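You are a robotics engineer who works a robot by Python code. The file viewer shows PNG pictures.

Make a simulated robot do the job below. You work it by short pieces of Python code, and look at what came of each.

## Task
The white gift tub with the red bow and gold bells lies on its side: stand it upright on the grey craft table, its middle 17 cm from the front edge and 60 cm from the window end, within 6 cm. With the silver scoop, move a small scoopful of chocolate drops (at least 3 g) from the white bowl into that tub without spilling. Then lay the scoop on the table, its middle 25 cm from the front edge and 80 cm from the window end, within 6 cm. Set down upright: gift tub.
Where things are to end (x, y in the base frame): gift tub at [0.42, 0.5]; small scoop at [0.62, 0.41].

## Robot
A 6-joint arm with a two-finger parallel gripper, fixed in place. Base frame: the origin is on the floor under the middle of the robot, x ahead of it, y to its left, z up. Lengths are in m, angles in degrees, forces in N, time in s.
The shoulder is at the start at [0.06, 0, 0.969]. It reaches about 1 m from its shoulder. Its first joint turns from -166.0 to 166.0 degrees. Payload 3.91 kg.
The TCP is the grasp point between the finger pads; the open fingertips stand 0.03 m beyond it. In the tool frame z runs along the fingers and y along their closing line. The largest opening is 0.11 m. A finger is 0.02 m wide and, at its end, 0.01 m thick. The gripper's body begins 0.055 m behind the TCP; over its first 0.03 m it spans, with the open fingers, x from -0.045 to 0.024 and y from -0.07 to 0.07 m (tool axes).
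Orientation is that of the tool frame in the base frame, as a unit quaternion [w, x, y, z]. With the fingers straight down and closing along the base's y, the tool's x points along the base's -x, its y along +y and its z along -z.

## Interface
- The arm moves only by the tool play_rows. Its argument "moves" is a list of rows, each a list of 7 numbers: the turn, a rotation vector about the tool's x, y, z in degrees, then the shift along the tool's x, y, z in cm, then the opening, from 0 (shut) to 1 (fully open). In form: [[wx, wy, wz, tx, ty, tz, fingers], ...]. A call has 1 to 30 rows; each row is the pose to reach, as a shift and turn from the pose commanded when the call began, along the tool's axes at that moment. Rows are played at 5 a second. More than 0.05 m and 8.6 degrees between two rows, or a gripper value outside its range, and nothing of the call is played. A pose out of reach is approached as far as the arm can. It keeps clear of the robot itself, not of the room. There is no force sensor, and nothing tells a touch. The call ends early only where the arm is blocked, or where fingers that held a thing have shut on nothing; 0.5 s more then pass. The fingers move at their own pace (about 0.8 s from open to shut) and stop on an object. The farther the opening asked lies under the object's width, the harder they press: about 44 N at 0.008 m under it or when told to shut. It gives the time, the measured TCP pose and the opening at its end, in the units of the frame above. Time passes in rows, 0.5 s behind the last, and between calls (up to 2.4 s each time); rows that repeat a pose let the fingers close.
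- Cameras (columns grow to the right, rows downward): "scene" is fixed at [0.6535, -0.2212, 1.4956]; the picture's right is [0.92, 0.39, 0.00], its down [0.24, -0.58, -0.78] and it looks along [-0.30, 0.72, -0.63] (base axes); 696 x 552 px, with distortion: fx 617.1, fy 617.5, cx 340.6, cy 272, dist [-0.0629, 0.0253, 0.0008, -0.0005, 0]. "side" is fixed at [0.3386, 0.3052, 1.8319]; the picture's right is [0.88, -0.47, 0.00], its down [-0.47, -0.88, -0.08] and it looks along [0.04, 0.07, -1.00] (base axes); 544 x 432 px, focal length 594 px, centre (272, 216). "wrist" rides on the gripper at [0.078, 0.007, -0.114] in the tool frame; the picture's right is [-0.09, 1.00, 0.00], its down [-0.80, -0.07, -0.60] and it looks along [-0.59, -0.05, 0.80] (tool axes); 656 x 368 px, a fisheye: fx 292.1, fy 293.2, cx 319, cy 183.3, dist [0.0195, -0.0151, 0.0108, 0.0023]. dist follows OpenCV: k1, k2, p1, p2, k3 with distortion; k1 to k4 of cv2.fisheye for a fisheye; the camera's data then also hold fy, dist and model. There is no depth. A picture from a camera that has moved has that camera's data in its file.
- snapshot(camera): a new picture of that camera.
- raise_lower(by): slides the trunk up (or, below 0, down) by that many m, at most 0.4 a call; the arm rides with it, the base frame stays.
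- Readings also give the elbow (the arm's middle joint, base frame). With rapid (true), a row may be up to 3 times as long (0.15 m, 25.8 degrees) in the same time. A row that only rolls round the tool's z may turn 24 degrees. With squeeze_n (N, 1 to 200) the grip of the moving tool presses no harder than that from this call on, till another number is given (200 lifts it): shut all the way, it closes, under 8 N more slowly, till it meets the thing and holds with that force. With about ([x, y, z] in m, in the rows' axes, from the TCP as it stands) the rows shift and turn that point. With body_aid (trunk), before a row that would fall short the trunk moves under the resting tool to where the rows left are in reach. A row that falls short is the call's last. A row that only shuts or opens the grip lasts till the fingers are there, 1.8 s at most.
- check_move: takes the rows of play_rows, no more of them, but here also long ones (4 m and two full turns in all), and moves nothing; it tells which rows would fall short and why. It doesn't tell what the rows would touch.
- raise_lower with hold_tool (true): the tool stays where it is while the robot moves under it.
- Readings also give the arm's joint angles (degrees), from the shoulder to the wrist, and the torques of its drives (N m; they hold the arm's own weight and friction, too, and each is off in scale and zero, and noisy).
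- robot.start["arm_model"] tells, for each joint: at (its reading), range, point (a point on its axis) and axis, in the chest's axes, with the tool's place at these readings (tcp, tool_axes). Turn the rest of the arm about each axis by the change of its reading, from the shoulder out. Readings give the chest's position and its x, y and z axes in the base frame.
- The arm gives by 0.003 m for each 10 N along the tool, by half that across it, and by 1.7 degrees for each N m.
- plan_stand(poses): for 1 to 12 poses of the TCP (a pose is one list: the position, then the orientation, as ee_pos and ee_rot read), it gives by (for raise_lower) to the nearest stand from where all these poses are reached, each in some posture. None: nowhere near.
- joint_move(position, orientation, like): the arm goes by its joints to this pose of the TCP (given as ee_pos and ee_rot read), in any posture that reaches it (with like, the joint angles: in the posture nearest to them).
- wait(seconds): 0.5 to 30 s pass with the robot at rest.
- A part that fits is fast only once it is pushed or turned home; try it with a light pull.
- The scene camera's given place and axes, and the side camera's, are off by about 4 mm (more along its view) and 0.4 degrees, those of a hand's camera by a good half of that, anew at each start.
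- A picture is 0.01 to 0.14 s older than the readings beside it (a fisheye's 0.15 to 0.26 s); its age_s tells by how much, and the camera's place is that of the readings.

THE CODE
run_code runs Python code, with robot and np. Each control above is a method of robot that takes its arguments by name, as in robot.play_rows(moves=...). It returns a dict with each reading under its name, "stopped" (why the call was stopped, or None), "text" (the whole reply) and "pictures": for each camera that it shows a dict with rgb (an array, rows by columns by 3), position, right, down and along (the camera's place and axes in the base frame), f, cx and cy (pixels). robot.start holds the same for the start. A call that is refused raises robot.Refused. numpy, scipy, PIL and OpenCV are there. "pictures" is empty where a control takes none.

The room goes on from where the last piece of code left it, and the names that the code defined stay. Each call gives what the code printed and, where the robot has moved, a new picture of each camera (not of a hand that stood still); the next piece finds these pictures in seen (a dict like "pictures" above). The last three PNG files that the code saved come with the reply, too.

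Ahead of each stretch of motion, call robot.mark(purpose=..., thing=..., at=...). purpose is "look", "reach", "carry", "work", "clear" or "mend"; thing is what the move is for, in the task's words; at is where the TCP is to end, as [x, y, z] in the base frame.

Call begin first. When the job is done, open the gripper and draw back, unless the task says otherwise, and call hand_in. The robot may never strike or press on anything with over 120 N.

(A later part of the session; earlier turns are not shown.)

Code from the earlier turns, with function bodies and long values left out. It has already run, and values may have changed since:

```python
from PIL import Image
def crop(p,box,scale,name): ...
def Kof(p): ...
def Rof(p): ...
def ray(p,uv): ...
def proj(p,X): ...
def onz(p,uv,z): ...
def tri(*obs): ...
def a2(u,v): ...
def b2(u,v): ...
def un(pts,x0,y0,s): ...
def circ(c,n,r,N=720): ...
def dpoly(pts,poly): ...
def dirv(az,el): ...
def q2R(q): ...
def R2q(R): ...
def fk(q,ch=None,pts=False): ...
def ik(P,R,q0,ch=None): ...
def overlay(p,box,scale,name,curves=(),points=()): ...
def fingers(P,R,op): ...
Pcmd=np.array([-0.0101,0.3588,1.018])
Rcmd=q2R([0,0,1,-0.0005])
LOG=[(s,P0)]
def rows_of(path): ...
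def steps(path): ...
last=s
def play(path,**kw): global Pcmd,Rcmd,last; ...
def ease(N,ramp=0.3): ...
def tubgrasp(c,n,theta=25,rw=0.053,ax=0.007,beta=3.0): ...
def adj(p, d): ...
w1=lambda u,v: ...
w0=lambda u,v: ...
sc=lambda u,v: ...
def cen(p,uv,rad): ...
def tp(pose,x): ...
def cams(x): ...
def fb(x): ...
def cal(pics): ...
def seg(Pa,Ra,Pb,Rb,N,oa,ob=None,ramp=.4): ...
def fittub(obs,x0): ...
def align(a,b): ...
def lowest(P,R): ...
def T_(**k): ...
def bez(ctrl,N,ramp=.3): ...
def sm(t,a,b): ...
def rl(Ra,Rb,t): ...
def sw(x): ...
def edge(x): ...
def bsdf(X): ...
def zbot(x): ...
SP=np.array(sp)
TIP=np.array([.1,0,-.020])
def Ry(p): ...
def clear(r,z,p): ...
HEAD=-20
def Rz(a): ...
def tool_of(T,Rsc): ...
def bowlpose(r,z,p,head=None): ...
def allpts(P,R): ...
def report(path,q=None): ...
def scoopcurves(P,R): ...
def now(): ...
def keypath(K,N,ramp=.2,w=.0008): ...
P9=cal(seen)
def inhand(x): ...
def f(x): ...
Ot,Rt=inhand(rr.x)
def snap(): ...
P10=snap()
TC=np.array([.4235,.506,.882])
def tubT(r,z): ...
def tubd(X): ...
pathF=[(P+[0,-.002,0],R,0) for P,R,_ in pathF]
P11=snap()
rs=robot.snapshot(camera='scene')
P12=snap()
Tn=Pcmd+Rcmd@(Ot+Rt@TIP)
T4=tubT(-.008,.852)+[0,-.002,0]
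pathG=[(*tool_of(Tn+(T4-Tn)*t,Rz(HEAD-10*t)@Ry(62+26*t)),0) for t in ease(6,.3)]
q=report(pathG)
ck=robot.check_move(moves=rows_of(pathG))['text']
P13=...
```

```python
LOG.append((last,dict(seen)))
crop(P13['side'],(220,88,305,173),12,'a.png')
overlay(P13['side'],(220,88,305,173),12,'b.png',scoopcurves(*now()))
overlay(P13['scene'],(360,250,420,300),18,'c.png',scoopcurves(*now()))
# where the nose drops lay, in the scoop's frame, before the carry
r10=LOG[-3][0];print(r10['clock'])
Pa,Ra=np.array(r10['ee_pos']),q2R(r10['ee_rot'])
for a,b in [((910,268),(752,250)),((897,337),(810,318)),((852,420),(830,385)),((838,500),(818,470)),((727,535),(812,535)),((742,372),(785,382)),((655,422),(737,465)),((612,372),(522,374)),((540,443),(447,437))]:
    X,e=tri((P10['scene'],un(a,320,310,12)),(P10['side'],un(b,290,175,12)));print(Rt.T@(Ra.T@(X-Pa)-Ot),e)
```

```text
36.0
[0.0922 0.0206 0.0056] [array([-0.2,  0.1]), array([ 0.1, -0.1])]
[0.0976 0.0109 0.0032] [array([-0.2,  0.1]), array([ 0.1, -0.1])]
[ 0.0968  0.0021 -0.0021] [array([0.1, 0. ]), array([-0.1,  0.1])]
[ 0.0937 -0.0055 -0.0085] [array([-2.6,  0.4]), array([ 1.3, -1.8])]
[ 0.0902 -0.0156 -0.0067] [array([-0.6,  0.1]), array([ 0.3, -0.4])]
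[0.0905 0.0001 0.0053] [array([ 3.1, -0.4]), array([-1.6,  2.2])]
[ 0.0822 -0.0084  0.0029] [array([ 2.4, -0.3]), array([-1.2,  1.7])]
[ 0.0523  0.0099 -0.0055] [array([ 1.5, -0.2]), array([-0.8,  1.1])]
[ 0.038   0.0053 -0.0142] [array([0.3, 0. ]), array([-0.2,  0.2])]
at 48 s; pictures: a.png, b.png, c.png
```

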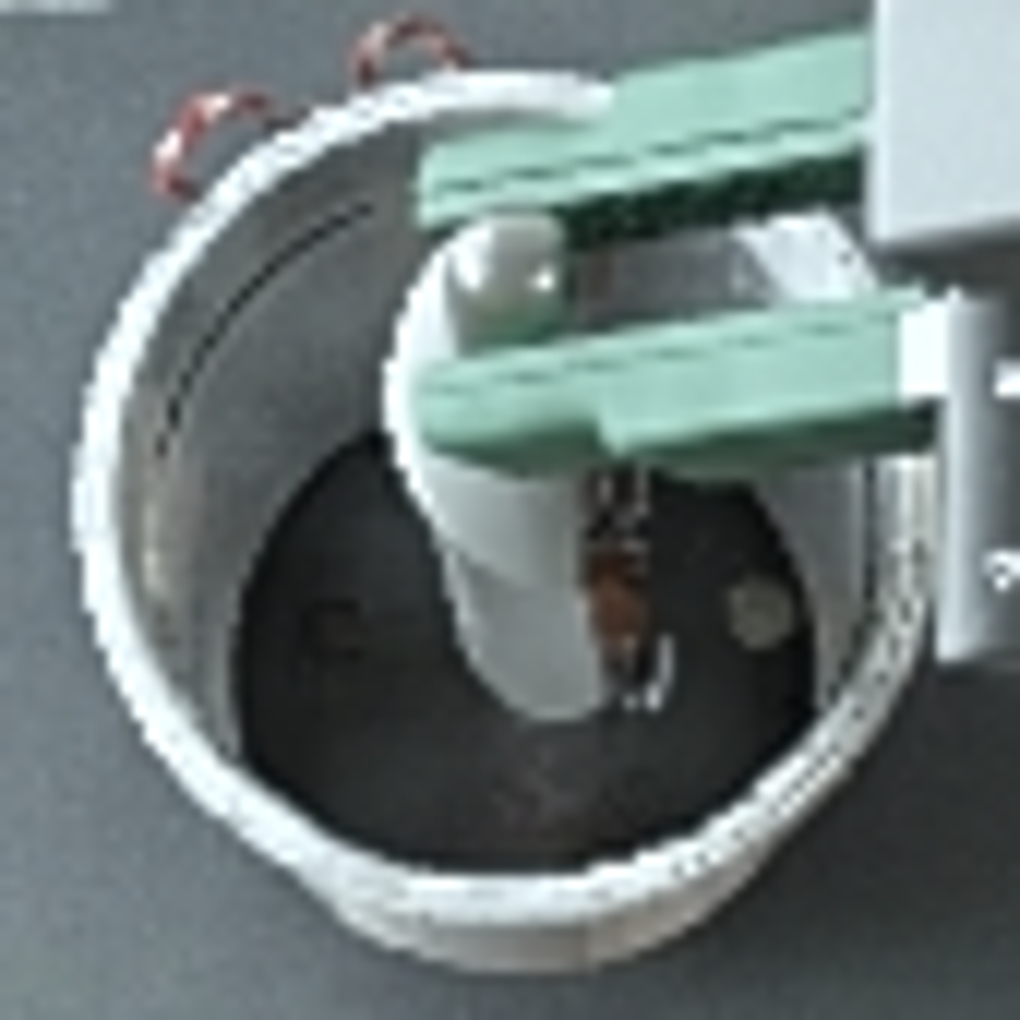

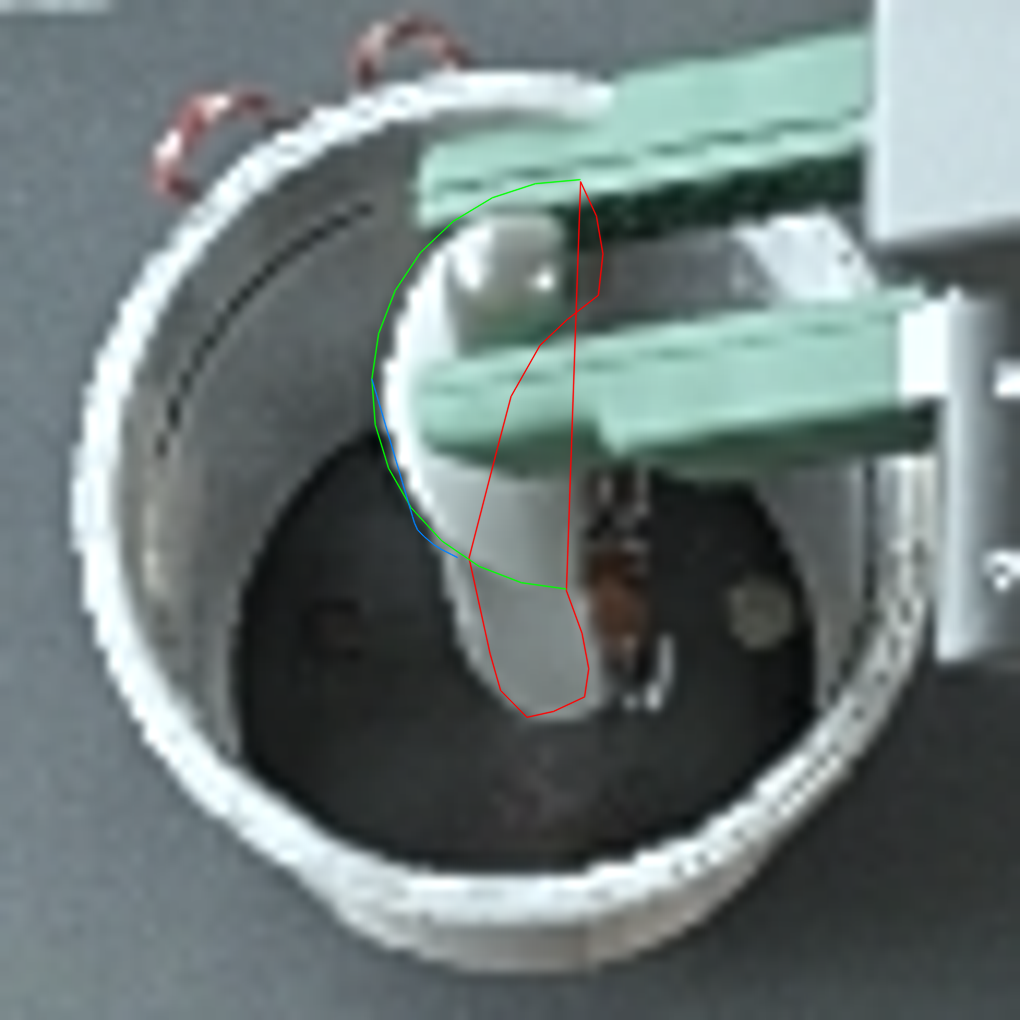

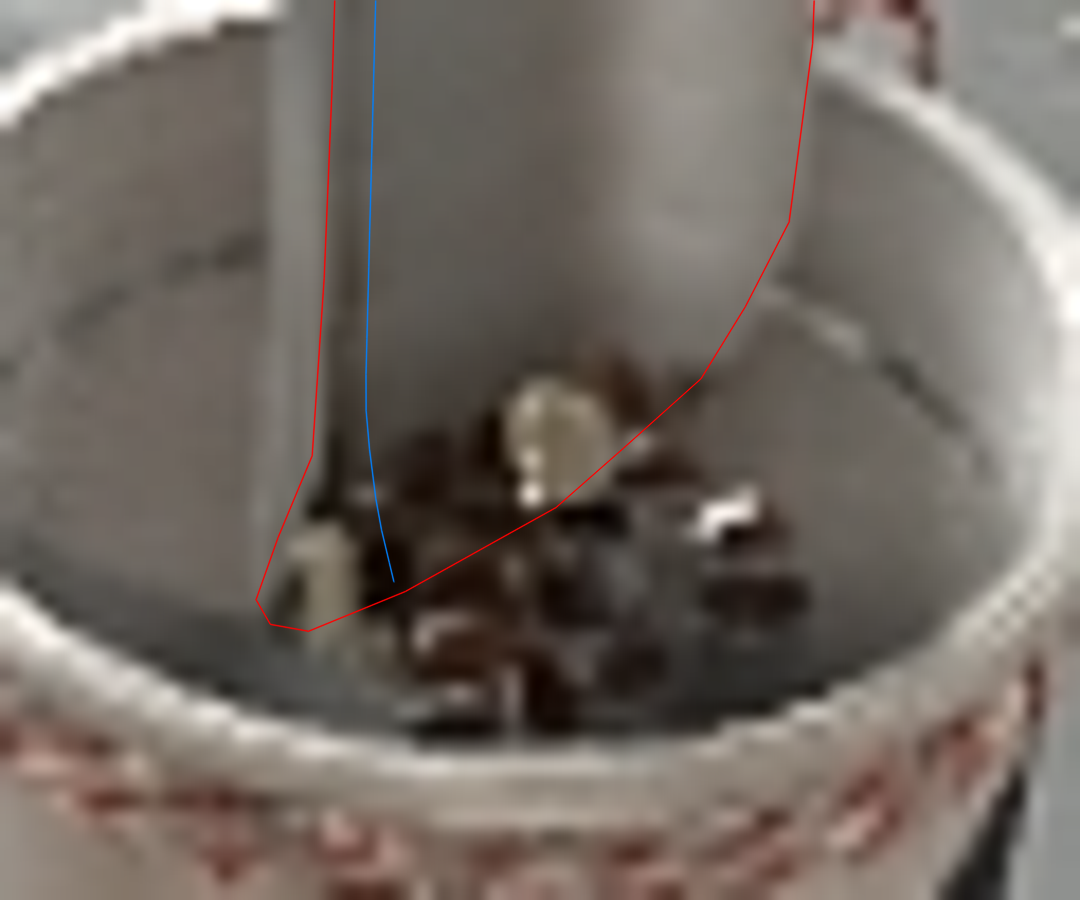

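```python
SP=np.vstack([SP,[[x,y,.006] for x in (.08,.09,.102) for y in (-.027,-.014,0,.014,.027)]])
Tn=Pcmd+Rcmd@(Ot+Rt@TIP);H5=-50
T5=np.r_[TC[:2],0]+Rz(H5)@[-.022,0,.864]
pathH=[(*tool_of(Tn+(T5-Tn)*t,Rz(-30+(H5+30)*t)@Ry(88+37*t)),0) for t in ease(10,.3)]
q=report(pathH);print(steps(pathH));print(np.array(fk(q,pts=True)[2]))
for h,p in [(-60,135),(-65,145),(-70,155)]: q=report([(*tool_of(T5+[0,0,.02],Rz(h)@Ry(p)),0)],q)
ck=robot.check_move(moves=rows_of(pathH))['text'];print(ck)
```

```text
[ -41.   54.    0.   42.   52.  101. -106.] [0.441 0.491 1.007] tip [0.416 0.507 0.852] pitch 89 tub 15 bowl 98.6 table 91
[ -40.   54.    0.   43.   55.  102. -106.] [0.448 0.487 1.006] tip [0.415 0.509 0.853] pitch 87 tub 16 bowl 100.4 table 91
[ -38.   55.    0.   44.   59.  102. -106.] [0.456 0.481 1.004] tip [0.414 0.511 0.855] pitch 83 tub 18 bowl 103.1 table 90
[ -36.   56.    0.   45.   64.  102. -107.] [0.463 0.473 1.001] tip [0.414 0.513 0.856] pitch 78 tub 19 bowl 106.1 table 90
[ -34.   56.    0.   47.   68.  101. -108.] [0.47  0.466 0.997] tip [0.413 0.515 0.858] pitch 73 tub 20 bowl 104.5 table 89
[ -32.   57.    0.   49.   72.  101. -110.] [0.475 0.458 0.992] tip [0.412 0.517 0.86 ] pitch 69 tub 21 bowl 89.7 table 89
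[ -30.   58.    0.   51.   77.  101. -112.] [0.479 0.45  0.986] tip [0.411 0.519 0.861] pitch 64 tub 21 bowl 75.6 table 88
[ -29.   59.    0.   53.   81.  102. -114.] [0.481 0.442 0.979] tip [0.41  0.521 0.863] pitch 60 tub 20 bowl 60.0 table 88
[ -28.   59.    0.   55.   83.  102. -116.] [0.482 0.436 0.974] tip [0.41  0.522 0.864] pitch 56 tub 20 bowl 47.7 table 88
[ -27.   60.    0.   56.   85.  102. -116.] [0.483 0.434 0.972] tip [0.409 0.523 0.864] pitch 55 tub 19 bowl 43.3 table 88
(np.float64(0.010924769248677059), np.float64(5.378299710774183))
[[ 0.0603 -0.0005  0.7889]
 [ 0.0603 -0.0005  0.9689]
 [ 0.1593  0.0504  1.0341]
 [ 0.3679  0.1575  1.2293]
 [ 0.4412  0.1952  1.1346]
 [ 0.6158  0.278   0.9707]
 [ 0.5704  0.3312  0.9711]]
[ -24.   59.    0.   67.   95.  101. -125.] [0.475 0.408 0.97 ] tip [0.409 0.523 0.884] pitch 45 tub 19 bowl 26.5 table 87
[ -22.   63.    0.   71.  103.  106. -132.] [0.47  0.391 0.946] tip [0.409 0.523 0.884] pitch 35 tub 15 bowl 29.1 table 44
[ -22.   69.    0.   75.  110.  113. -140.] [0.461 0.378 0.92 ] tip [0.409 0.523 0.884] pitch 25 tub 6 bowl -3.9 table 3
every row is in reach
at 48 s; pictures: scene, wrist, side
```

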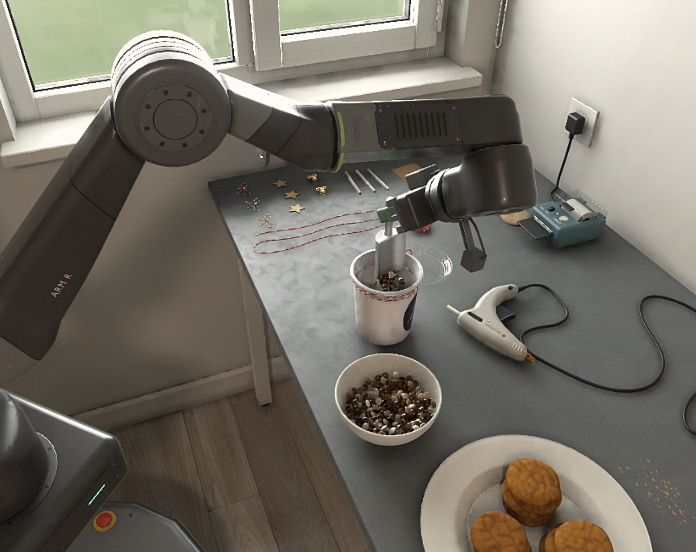

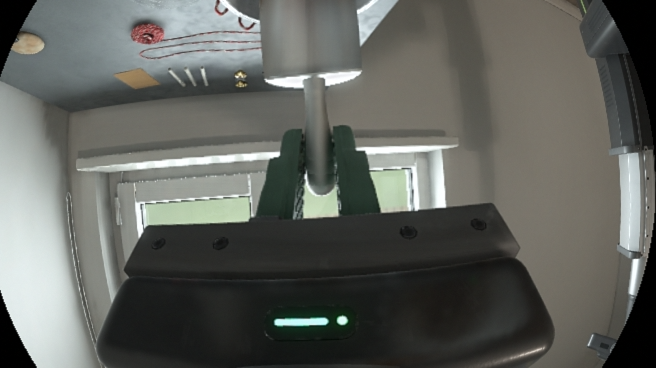

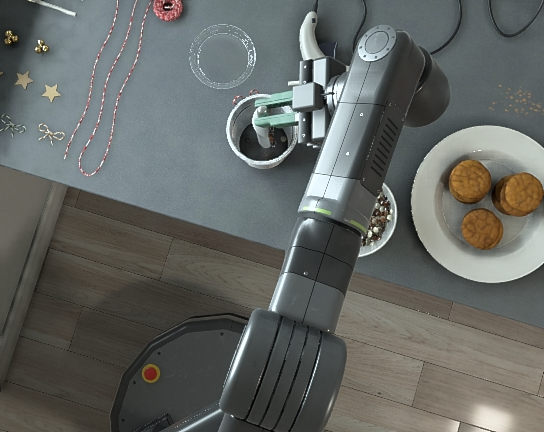

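```python
robot.mark(purpose='work',thing='chocolate drops',at=[float(v) for v in pathH[-1][0]])
r=play(pathH)
P14=snap();crop(P14['scene'],(340,205,440,310),10,'a.png');crop(P14['side'],(220,88,305,173),12,'b.png')
```

```text
clock: 49.8
ee_pos: [0.4833, 0.4341, 0.9728]
ee_rot: [0.297, -0.64, 0.294, 0.645]
opening: 0.0152
joint angles: [-27.1, 59.3, 0.0, 56.2, 84.5, 102.2, -116.2]
joint torques: [-0.3, -28.85, -0.07, -6.9, 1.07, 0.57, -0.08]
elbow: [0.365, 0.1588, 1.2288]
joints allow a turn about the tool's z of: [280.0, -50.0]
trunk travel left (down, up): [-0.384, 0.156]
chest position: [0.001, 0.0006, 0.9692]
chest axes: [[1.0, 0.0, -0.0017], [0.0, 1.0, -0.0012], [0.0017, 0.0012, 1.0]]
stopped None err mm [0.5368 0.1572 0.9347] deg [-0.0032  0.2048  0.1399]
at 50 s; pictures: scene, wrist, side, a.png, b.png
```

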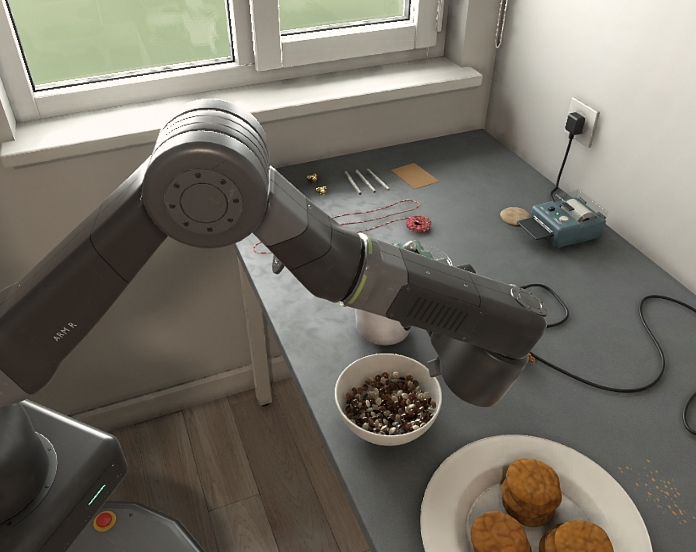

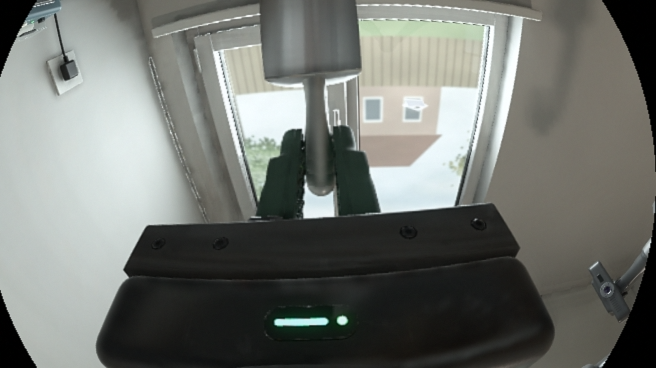

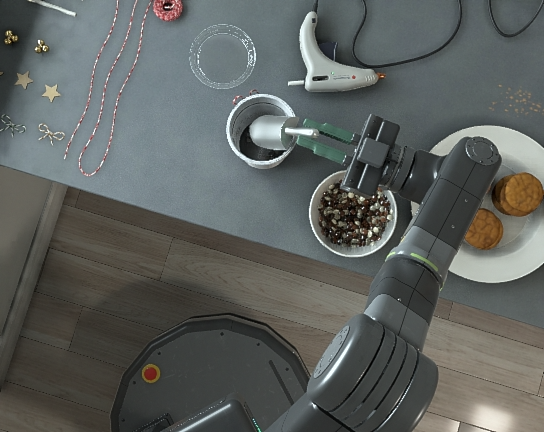

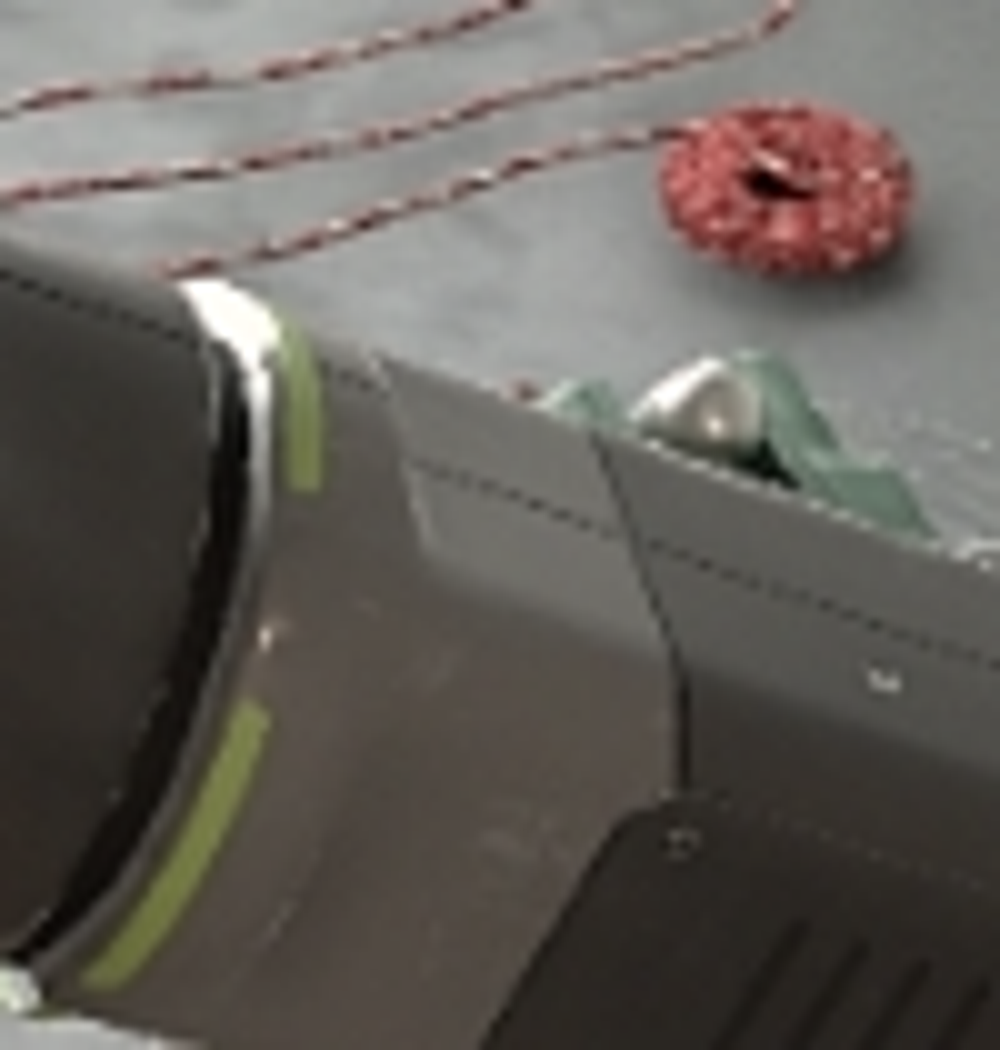

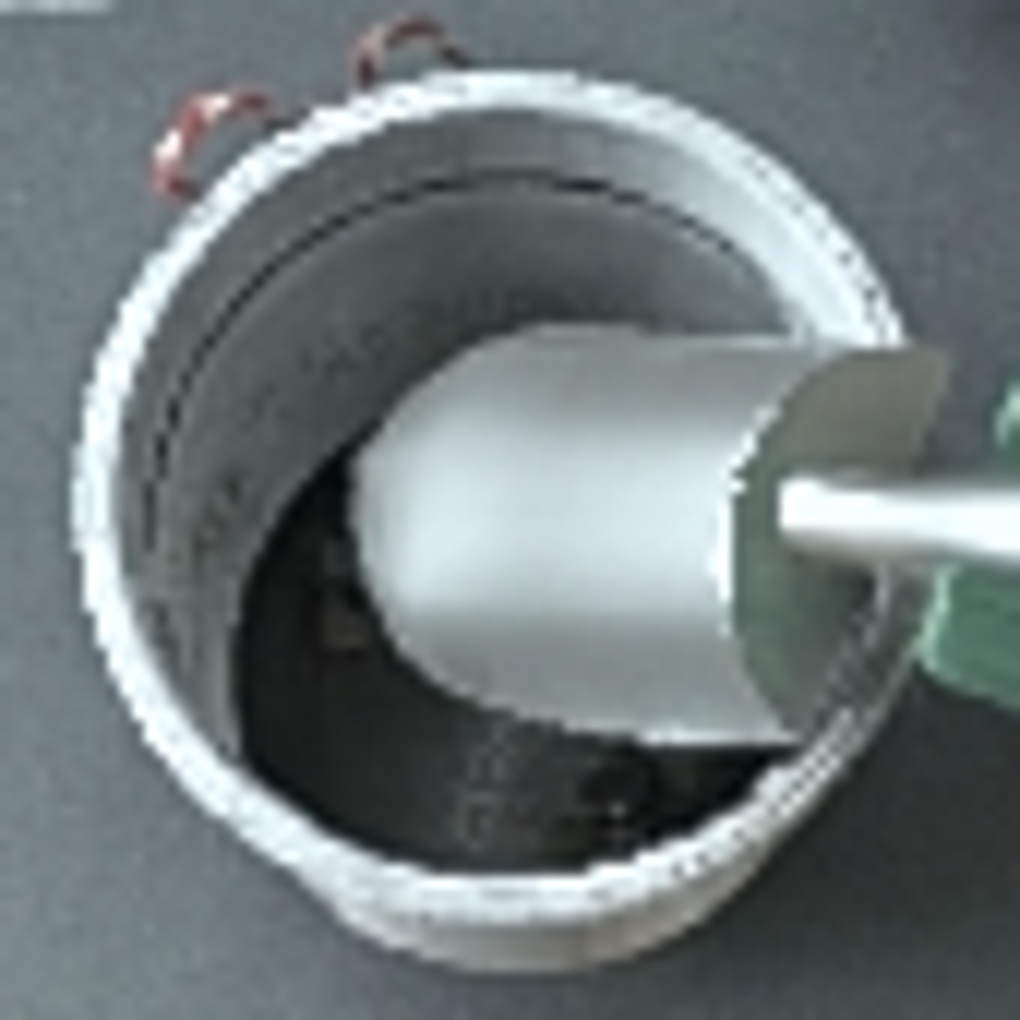

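```python
LOG.append((last,dict(seen)))
def avg(cam,n=6):
    ps=[robot.snapshot(camera=cam)['pictures'][cam] for _ in range(n)];p=dict(ps[0]);p['rgb']=np.mean([q['rgb'].astype(float) for q in ps],0);return p
def bright(p,box,scale,name,hi=110,g=.8):
    a=(np.clip(np.array(p['rgb'],float)/hi,0,1)**g*255).astype(np.uint8);crop({'rgb':a},box,scale,name)
A=avg('side');bright(A,(230,105,300,170),14,'a.png')
bright(P13['side'],(230,105,300,170),14,'b.png')
```

```text
at 50 s; pictures: a.png, b.png
```

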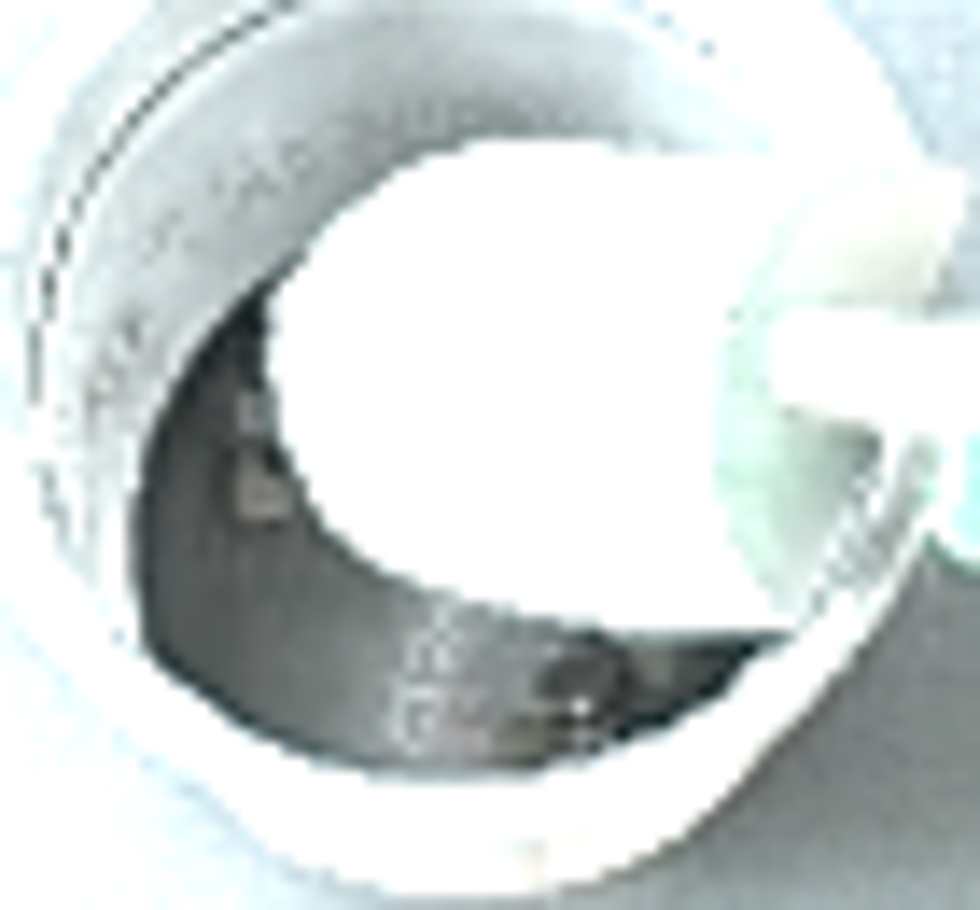

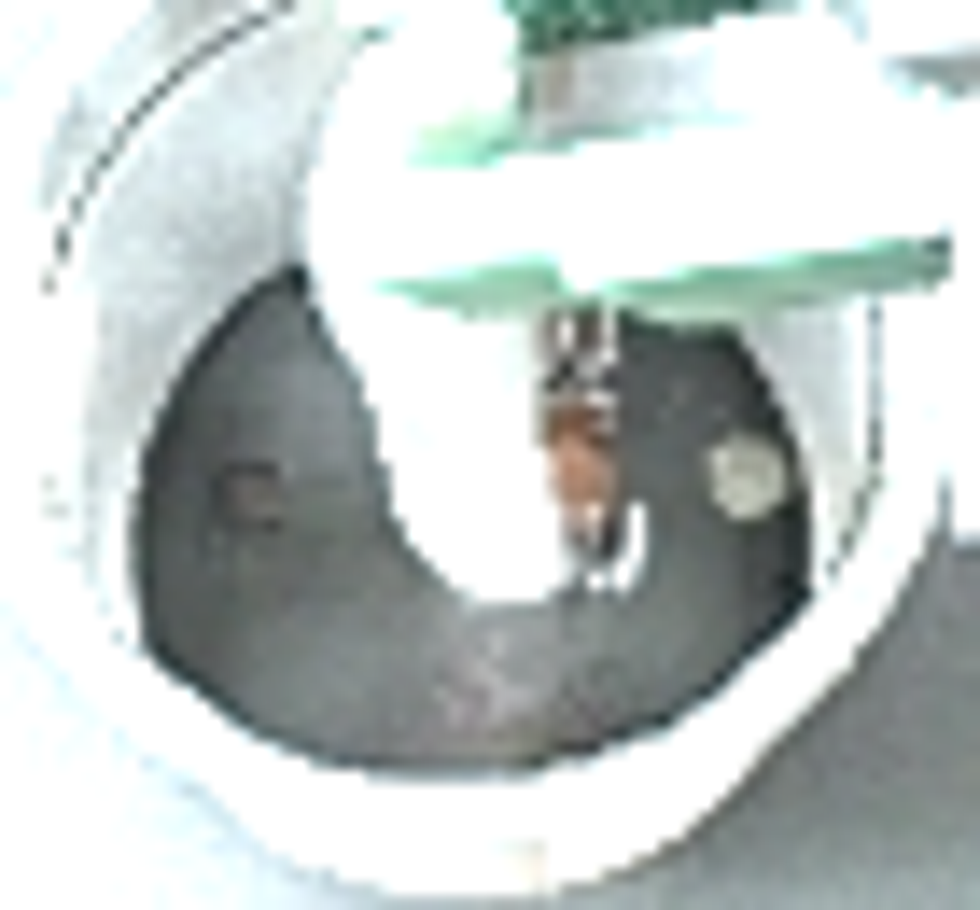

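```python
Tn=Pcmd+Rcmd@(Ot+Rt@TIP);T6=np.r_[TC[:2],0]+Rz(-35)@[.012,0,.905]
pts,ts=bez([Tn,(Tn+T6)/2+[-.004,.003,.004],T6],10,.3)
pathI=[(*tool_of(T,Rz(-50+14*t)@Ry(125-45*t)),0) for T,t in zip(pts,ts)]
q=report(pathI);print(steps(pathI))
ck=robot.check_move(moves=rows_of(pathI))['text'];print(ck)
if 'every row' in ck and min(tubd(allpts(P,R)) for P,R,_ in pathI)>.01:
    robot.mark(purpose='carry',thing='silver scoop',at=[0.57,0.42,0.80])
    r=play(pathI)
    P15=snap();crop(P15['scene'],(340,180,440,310),8,'a.png');bright(P15['side'],(230,105,300,170),14,'b.png')
```

```text
[ -28.   59.    0.   55.   83.  102. -115.] [0.482 0.436 0.976] tip [0.41  0.522 0.866] pitch 56 tub 20 bowl 50.6 table 90
[ -29.   57.    0.   54.   80.  101. -113.] [0.48  0.442 0.988] tip [0.411 0.521 0.87 ] pitch 61 tub 21 bowl 70.3 table 96
[ -30.   55.    0.   52.   76.  100. -110.] [0.477 0.45  1.003] tip [0.414 0.518 0.875] pitch 66 tub 19 bowl 97.0 table 104
[ -32.   53.    0.   50.   71.   99. -107.] [0.472 0.459 1.018] tip [0.416 0.515 0.881] pitch 72 tub 19 bowl 116.2 table 112
[ -34.   52.    0.   48.   66.   98. -104.] [0.466 0.467 1.03 ] tip [0.419 0.512 0.887] pitch 78 tub 18 bowl 114.5 table 119
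[ -37.   50.    0.   46.   61.   98. -102.] [0.46  0.475 1.041] tip [0.423 0.509 0.892] pitch 83 tub 16 bowl 113.5 table 127
[ -39.   49.    0.   44.   55.   98. -100.] [0.453 0.483 1.05 ] tip [0.426 0.506 0.897] pitch 89 tub 17 bowl 113.2 table 135
[-41.  48.   0.  43.  50.  98. -98.] [0.445 0.489 1.057] tip [0.43  0.503 0.901] pitch 85 tub 21 bowl 113.4 table 141
[-43.  47.   0.  42.  46.  98. -97.] [0.439 0.494 1.062] tip [0.432 0.5   0.904] pitch 81 tub 25 bowl 114.0 table 145
[-44.  47.   0.  42.  45.  98. -97.] [0.437 0.495 1.063] tip [0.433 0.499 0.905] pitch 80 tub 26 bowl 114.2 table 146
(np.float64(0.017543949990474424), np.float64(6.026527751328568))
every row is in reach
clock: 52.4
ee_pos: [0.4379, 0.495, 1.0635]
ee_rot: [-0.116, 0.877, -0.284, -0.37]
opening: 0.0152
joint angles: [-43.6, 47.0, 0.0, 42.1, 45.1, 98.4, -96.7]
joint torques: [0.06, -27.04, 0.09, -8.65, 0.22, -0.04, -0.09]
elbow: [0.2646, 0.1944, 1.2982]
joints allow a turn about the tool's z of: [270.0, -70.0]
trunk travel left (down, up): [-0.384, 0.156]
chest position: [0.0009, 0.0009, 0.9679]
chest axes: [[1.0, 0.0, -0.0011], [0.0, 1.0, -0.0016], [0.0011, 0.0016, 1.0]]
stopped None err mm [ 0.8616 -0.2863  0.7035] deg [-0.0001  0.3506 -0.2023]
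at 53 s; pictures: scene, wrist, side, a.png, b.png
```

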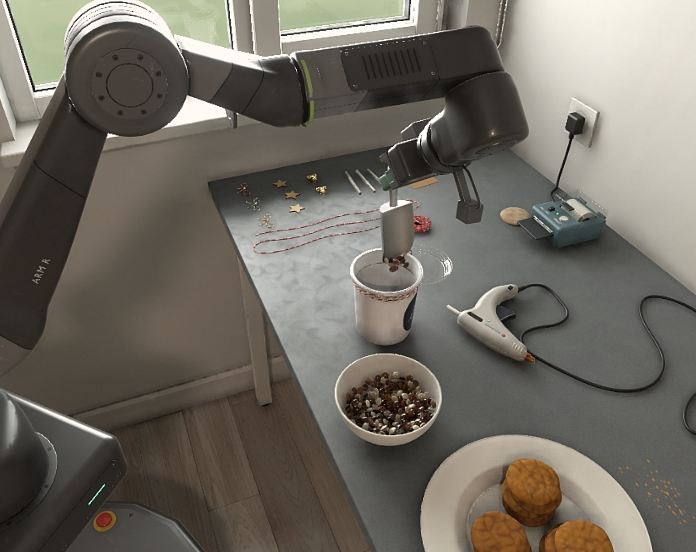

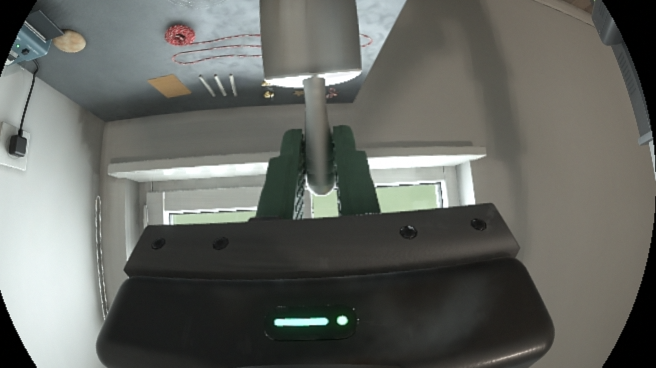

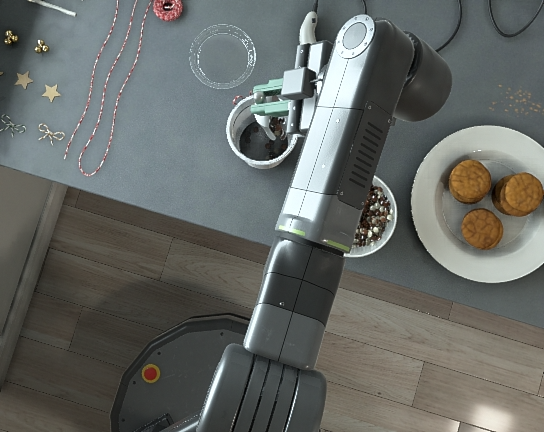

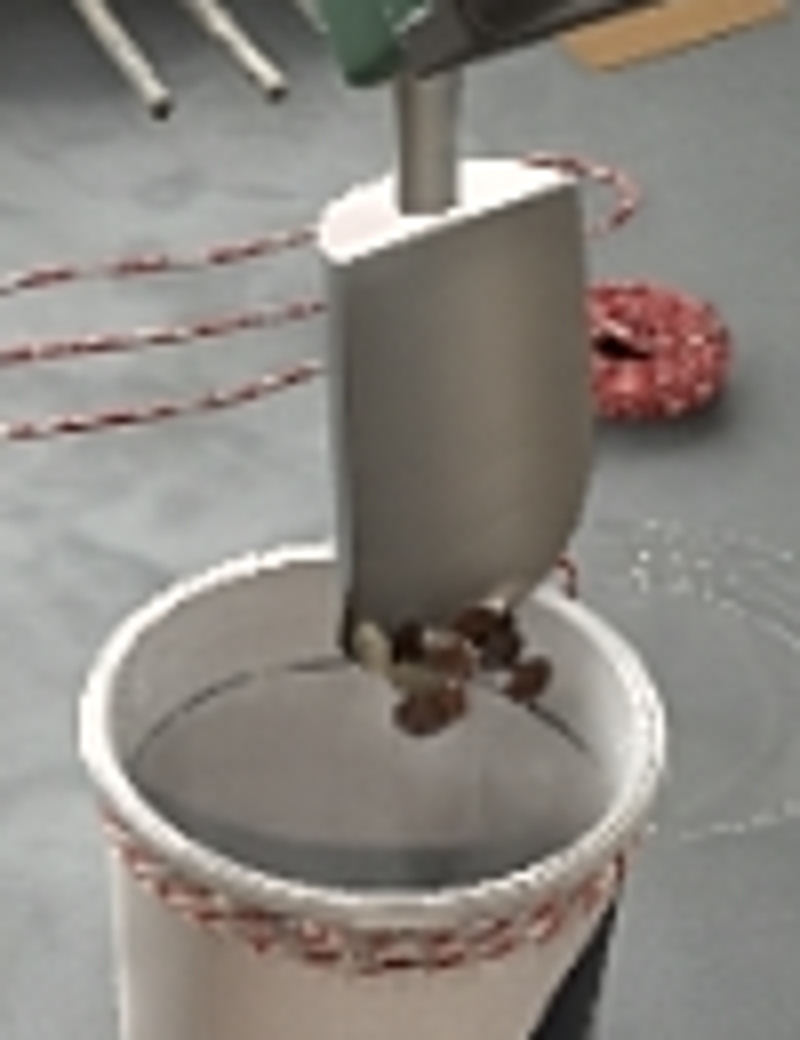

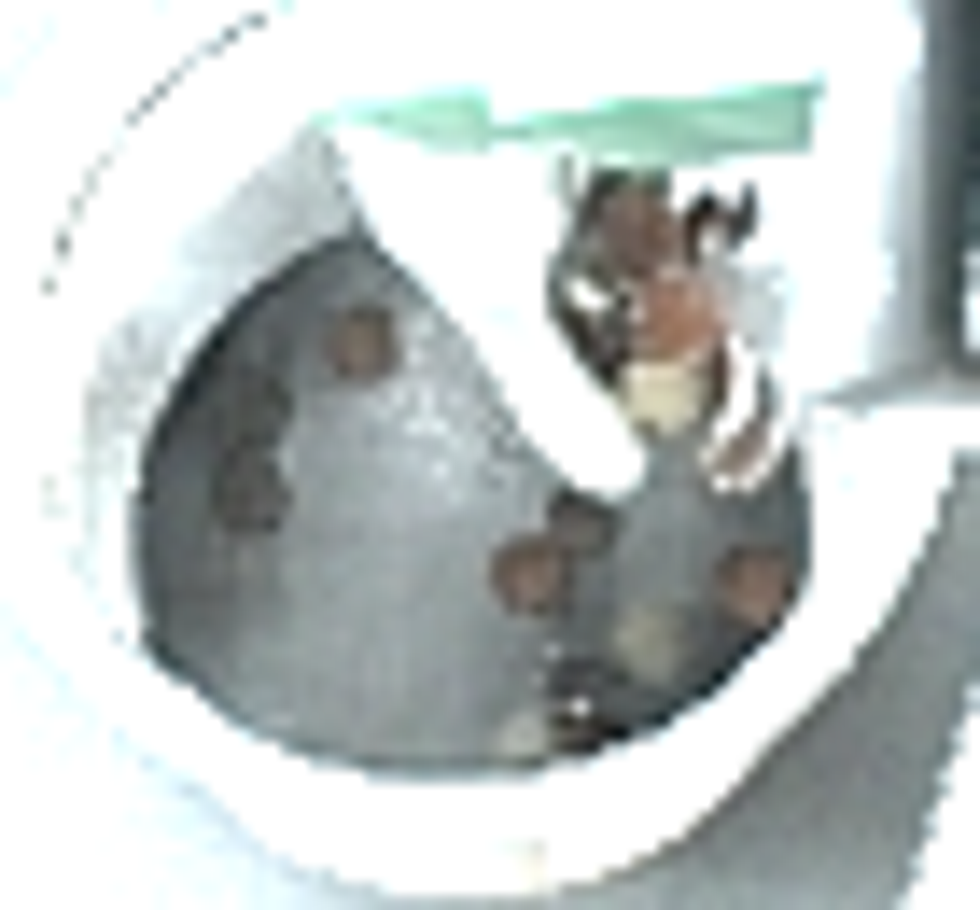

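```python
LOG.append((last,dict(seen)));pose15=now()
ND=np.array([[0.0922,0.0206,0.0056],[0.0976,0.0109,0.0032],[0.0968,0.0021,-0.0021],[0.0902,-0.0156,-0.0067]])
def s2w(pose,x): return pose[0]+(Ot+np.array(x)@Rt.T)@pose[1].T
def w2s(pose,X): return (((X-pose[0])@pose[1])-Ot)@Rt
overlay(P15['scene'],(375,240,420,285),20,'a.png',scoopcurves(*pose15)[:1],s2w(pose15,ND))
overlay(P15['side'],(252,105,297,150),20,'b.png',scoopcurves(*pose15)[:1],s2w(pose15,ND))
for i,(r_,p_) in enumerate(LOG): print(i,r_['clock'])
r_,p_=[l for l in LOG if abs(l[0]['clock']-40.3)<.1][0];pE=cal(p_);poseE=(np.array(r_['ee_pos']),q2R(r_['ee_rot']))
overlay(pE['scene'],(365,220,410,262),16,'c1.png',scoopcurves(*poseE)[:1],s2w(poseE,ND))
overlay(pE['side'],(235,98,280,140),16,'c2.png',scoopcurves(*poseE)[:1],s2w(poseE,ND))
im=np.hstack([np.array(Image.open('c1.png')),np.array(Image.open('c2.png'))])
a_,b_=Image.open('a.png').copy(),Image.open('b.png').copy()
a_.save('x1.png');b_.save('x2.png');Image.fromarray(im).save('x3.png')
```

```text
0 0.0
1 3.9
2 7.7
3 11.5
4 13.6
5 18.4
6 20.5
7 25.6
8 29.1
9 34.2
10 36.0
11 40.3
12 47.0
13 49.8
14 52.4
at 53 s; pictures: x1.png, x2.png, x3.png
```

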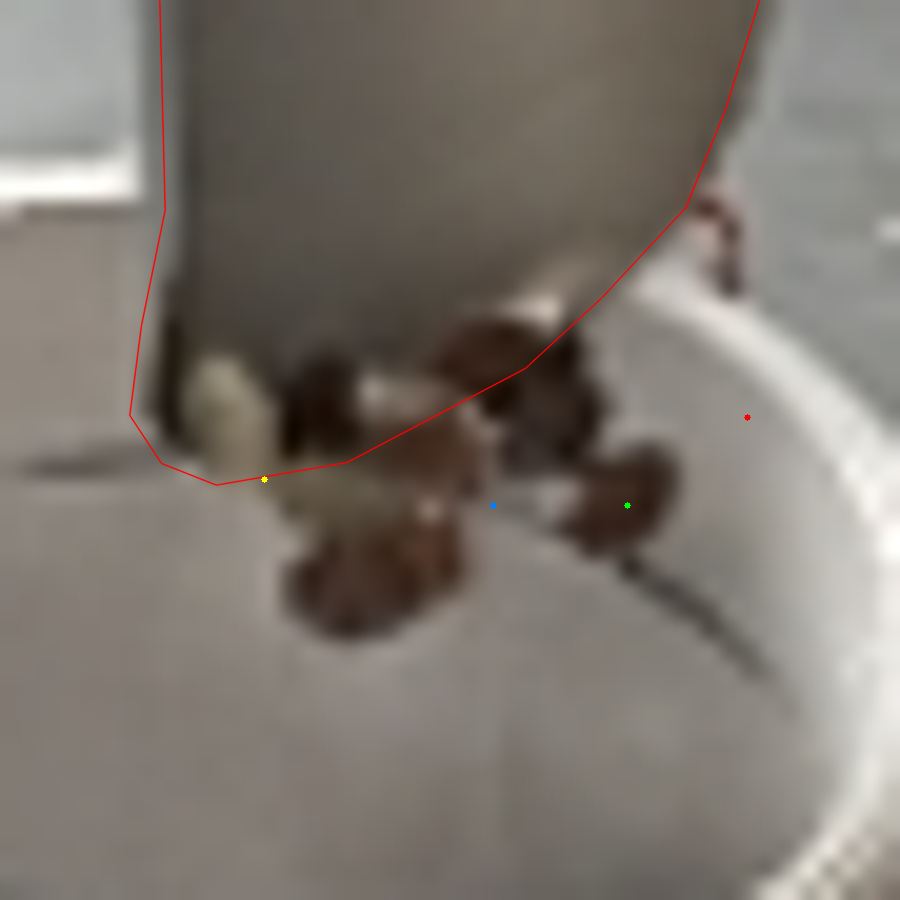

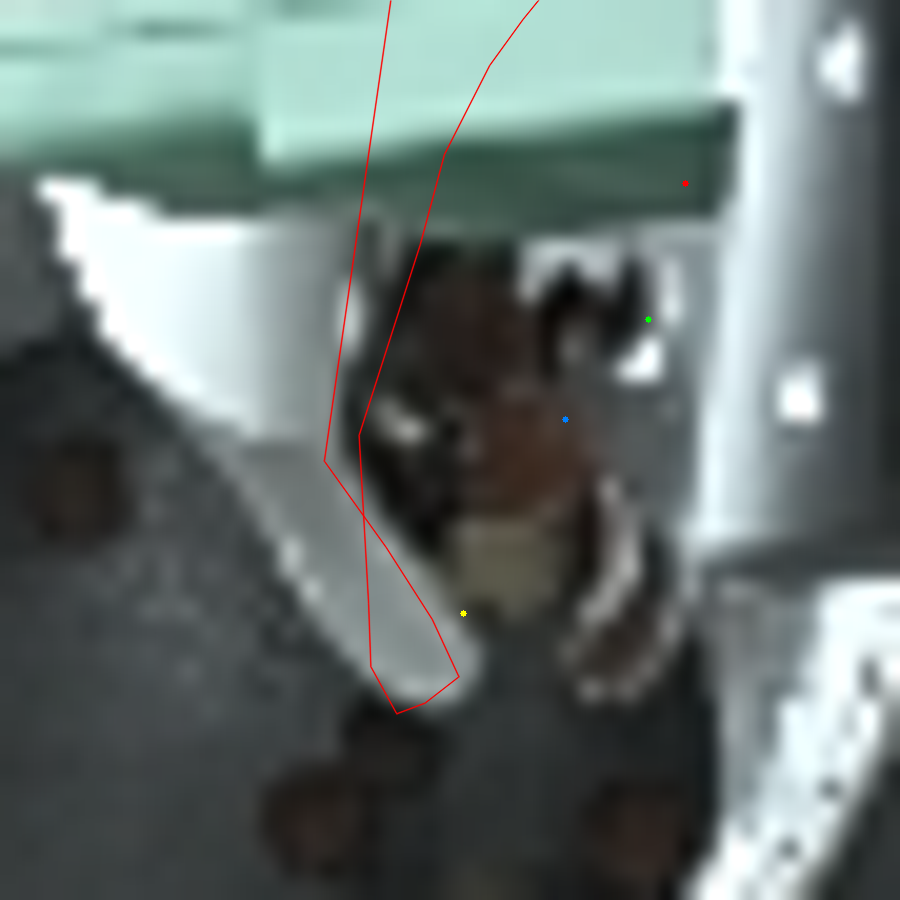

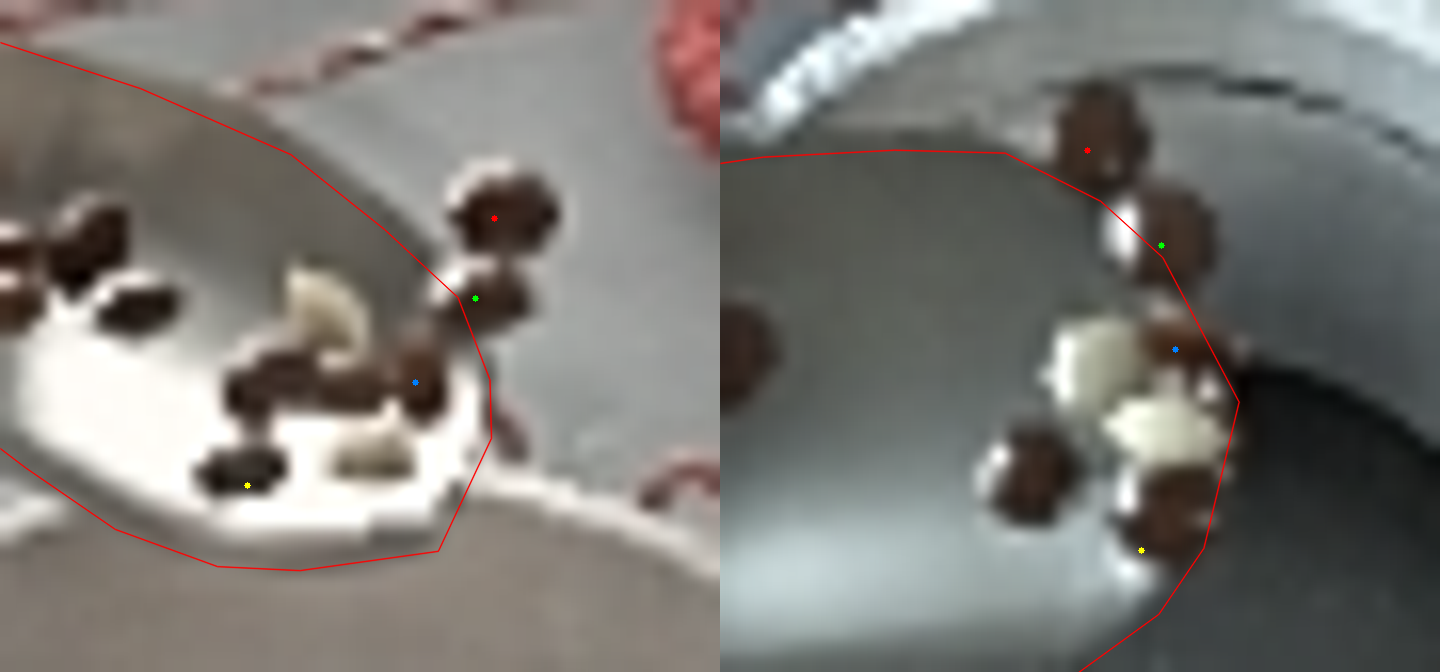

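```python
def pairs(pc,pose,A,ca,B,cb,thr=1.3):
    for ka,a in A.items():
        for kb,b in B.items():
            X,e=tri((pc['scene'],un(a,*ca)),(pc['side'],un(b,*cb)))
            if abs(e[0][0])<thr: print(ka,kb,np.round(w2s(pose,X)*1000,1),e[0])
pairs(pE,poseE,dict(A=(503,210),B=(482,297),Cred=(415,380),Dw=(328,308),E=(272,382),F=(348,388),Gw=(372,458),H=(242,468)),(365,220,16),dict(a=(378,135),b=(445,232),cred=(465,348),dw=(378,365),e=(305,475),fw=(447,428),g=(448,510),h=(470,395)),(235,98,16))
print()
pairs(P15,pose15,dict(B=(625,497),K=(550,420),L=(490,362),Mred=(425,450),N=(320,410),Ow=(225,415),Pw=(330,500),Q=(355,585),Rred=(430,560)),(375,240,20),dict(b=(610,315),k=(470,315),mred=(535,455),n=(420,460),pw=(515,560),q=(635,635),r=(605,540)),(252,105,20),1.0)
out=[]
pose62=(np.array([0.3867,0.5165,1.0075]),q2R([-0.038,0.957,-0.164,-0.235]))
def po(i): return np.array(LOG[i][0]['ee_pos']),q2R(LOG[i][0]['ee_rot'])
for pc,ps in [(P9,po(9)),(P10,po(10)),(pE,poseE),(P12,pose62),(P13,po(12)),(P15,pose15)]:
    u=proj(pc['scene'],s2w(ps,[[.09,0,-.008]]))[0].round().astype(int)
    overlay(pc['scene'],(u[0]-24,u[1]-22,u[0]+24,u[1]+22),10,'t.png',[],s2w(ps,ND));out.append((np.clip(np.array(Image.open('t.png'))/200.,0,1)**.7*255).astype(np.uint8))
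Image.fromarray(np.vstack([np.hstack(out[:3]),np.hstack(out[3:])])).save('t.png')
```

```text
A a [93.2 21.4  6.4] [0.3 0. ]
A b [100.6  10.4  13.7] [-0.9  0.2]
B b [97.8 12.   2.8] [0.2 0. ]
Cred cred [97.6  1.7 -1.4] [0.2 0. ]
Cred h [98.9 -2.2  0.7] [-0.9  0.2]
Dw dw [89.7 -0.4  5.3] [ 0.5 -0. ]
Dw fw [96.7 -8.7 11.5] [0.2 0. ]
E g [ 94.9 -15.3   6.1] [0.2 0. ]
F dw [88.3  2.5 -5.7] [0.3 0. ]
F fw [95.4 -5.9  0.8] [-0.   0.1]
F h [96.7 -4.6  0.9] [ 1.2 -0.2]
Gw dw [ 87.3   5.3 -15.6] [-0.1  0.1]
Gw fw [94.4 -3.2 -8.9] [-0.4  0.1]
Gw h [95.8 -1.9 -8.8] [ 0.8 -0.1]
H e [ 78.8  -4.4 -14.5] [-0.1  0.1]

B b [98.9 11.9  0.2] [-0.5  0.1]
L k [89.5  7.7 -9.5] [0.2 0. ]
Mred mred [90.7 -2.8 -3.1] [0.2 0. ]
Mred r [84.8 -9.3  5. ] [-0.4  0.1]
N n [ 90.4  -4.9 -12.5] [ 0.8 -0.1]
N pw [ 83.  -12.9  -2. ] [0.2 0. ]
N q [ 75.3 -19.9   9.5] [ 0.5 -0. ]
Pw pw [ 92.5 -10.9  -3.9] [ 0.3 -0. ]
Pw q [ 84.5 -18.    7.7] [ 0.6 -0. ]
Q n [109.6  -0.2 -16.4] [ 0.7 -0.1]
Q pw [101.7  -8.4  -5.5] [0.1 0. ]
Q q [ 93.6 -15.6   6.2] [ 0.3 -0. ]
Rred mred [102.3  -0.4  -5.6] [ 0.6 -0. ]
Rred r [96.3 -7.1  2.5] [-0.1  0.1]
at 53 s; pictures: t.png
```

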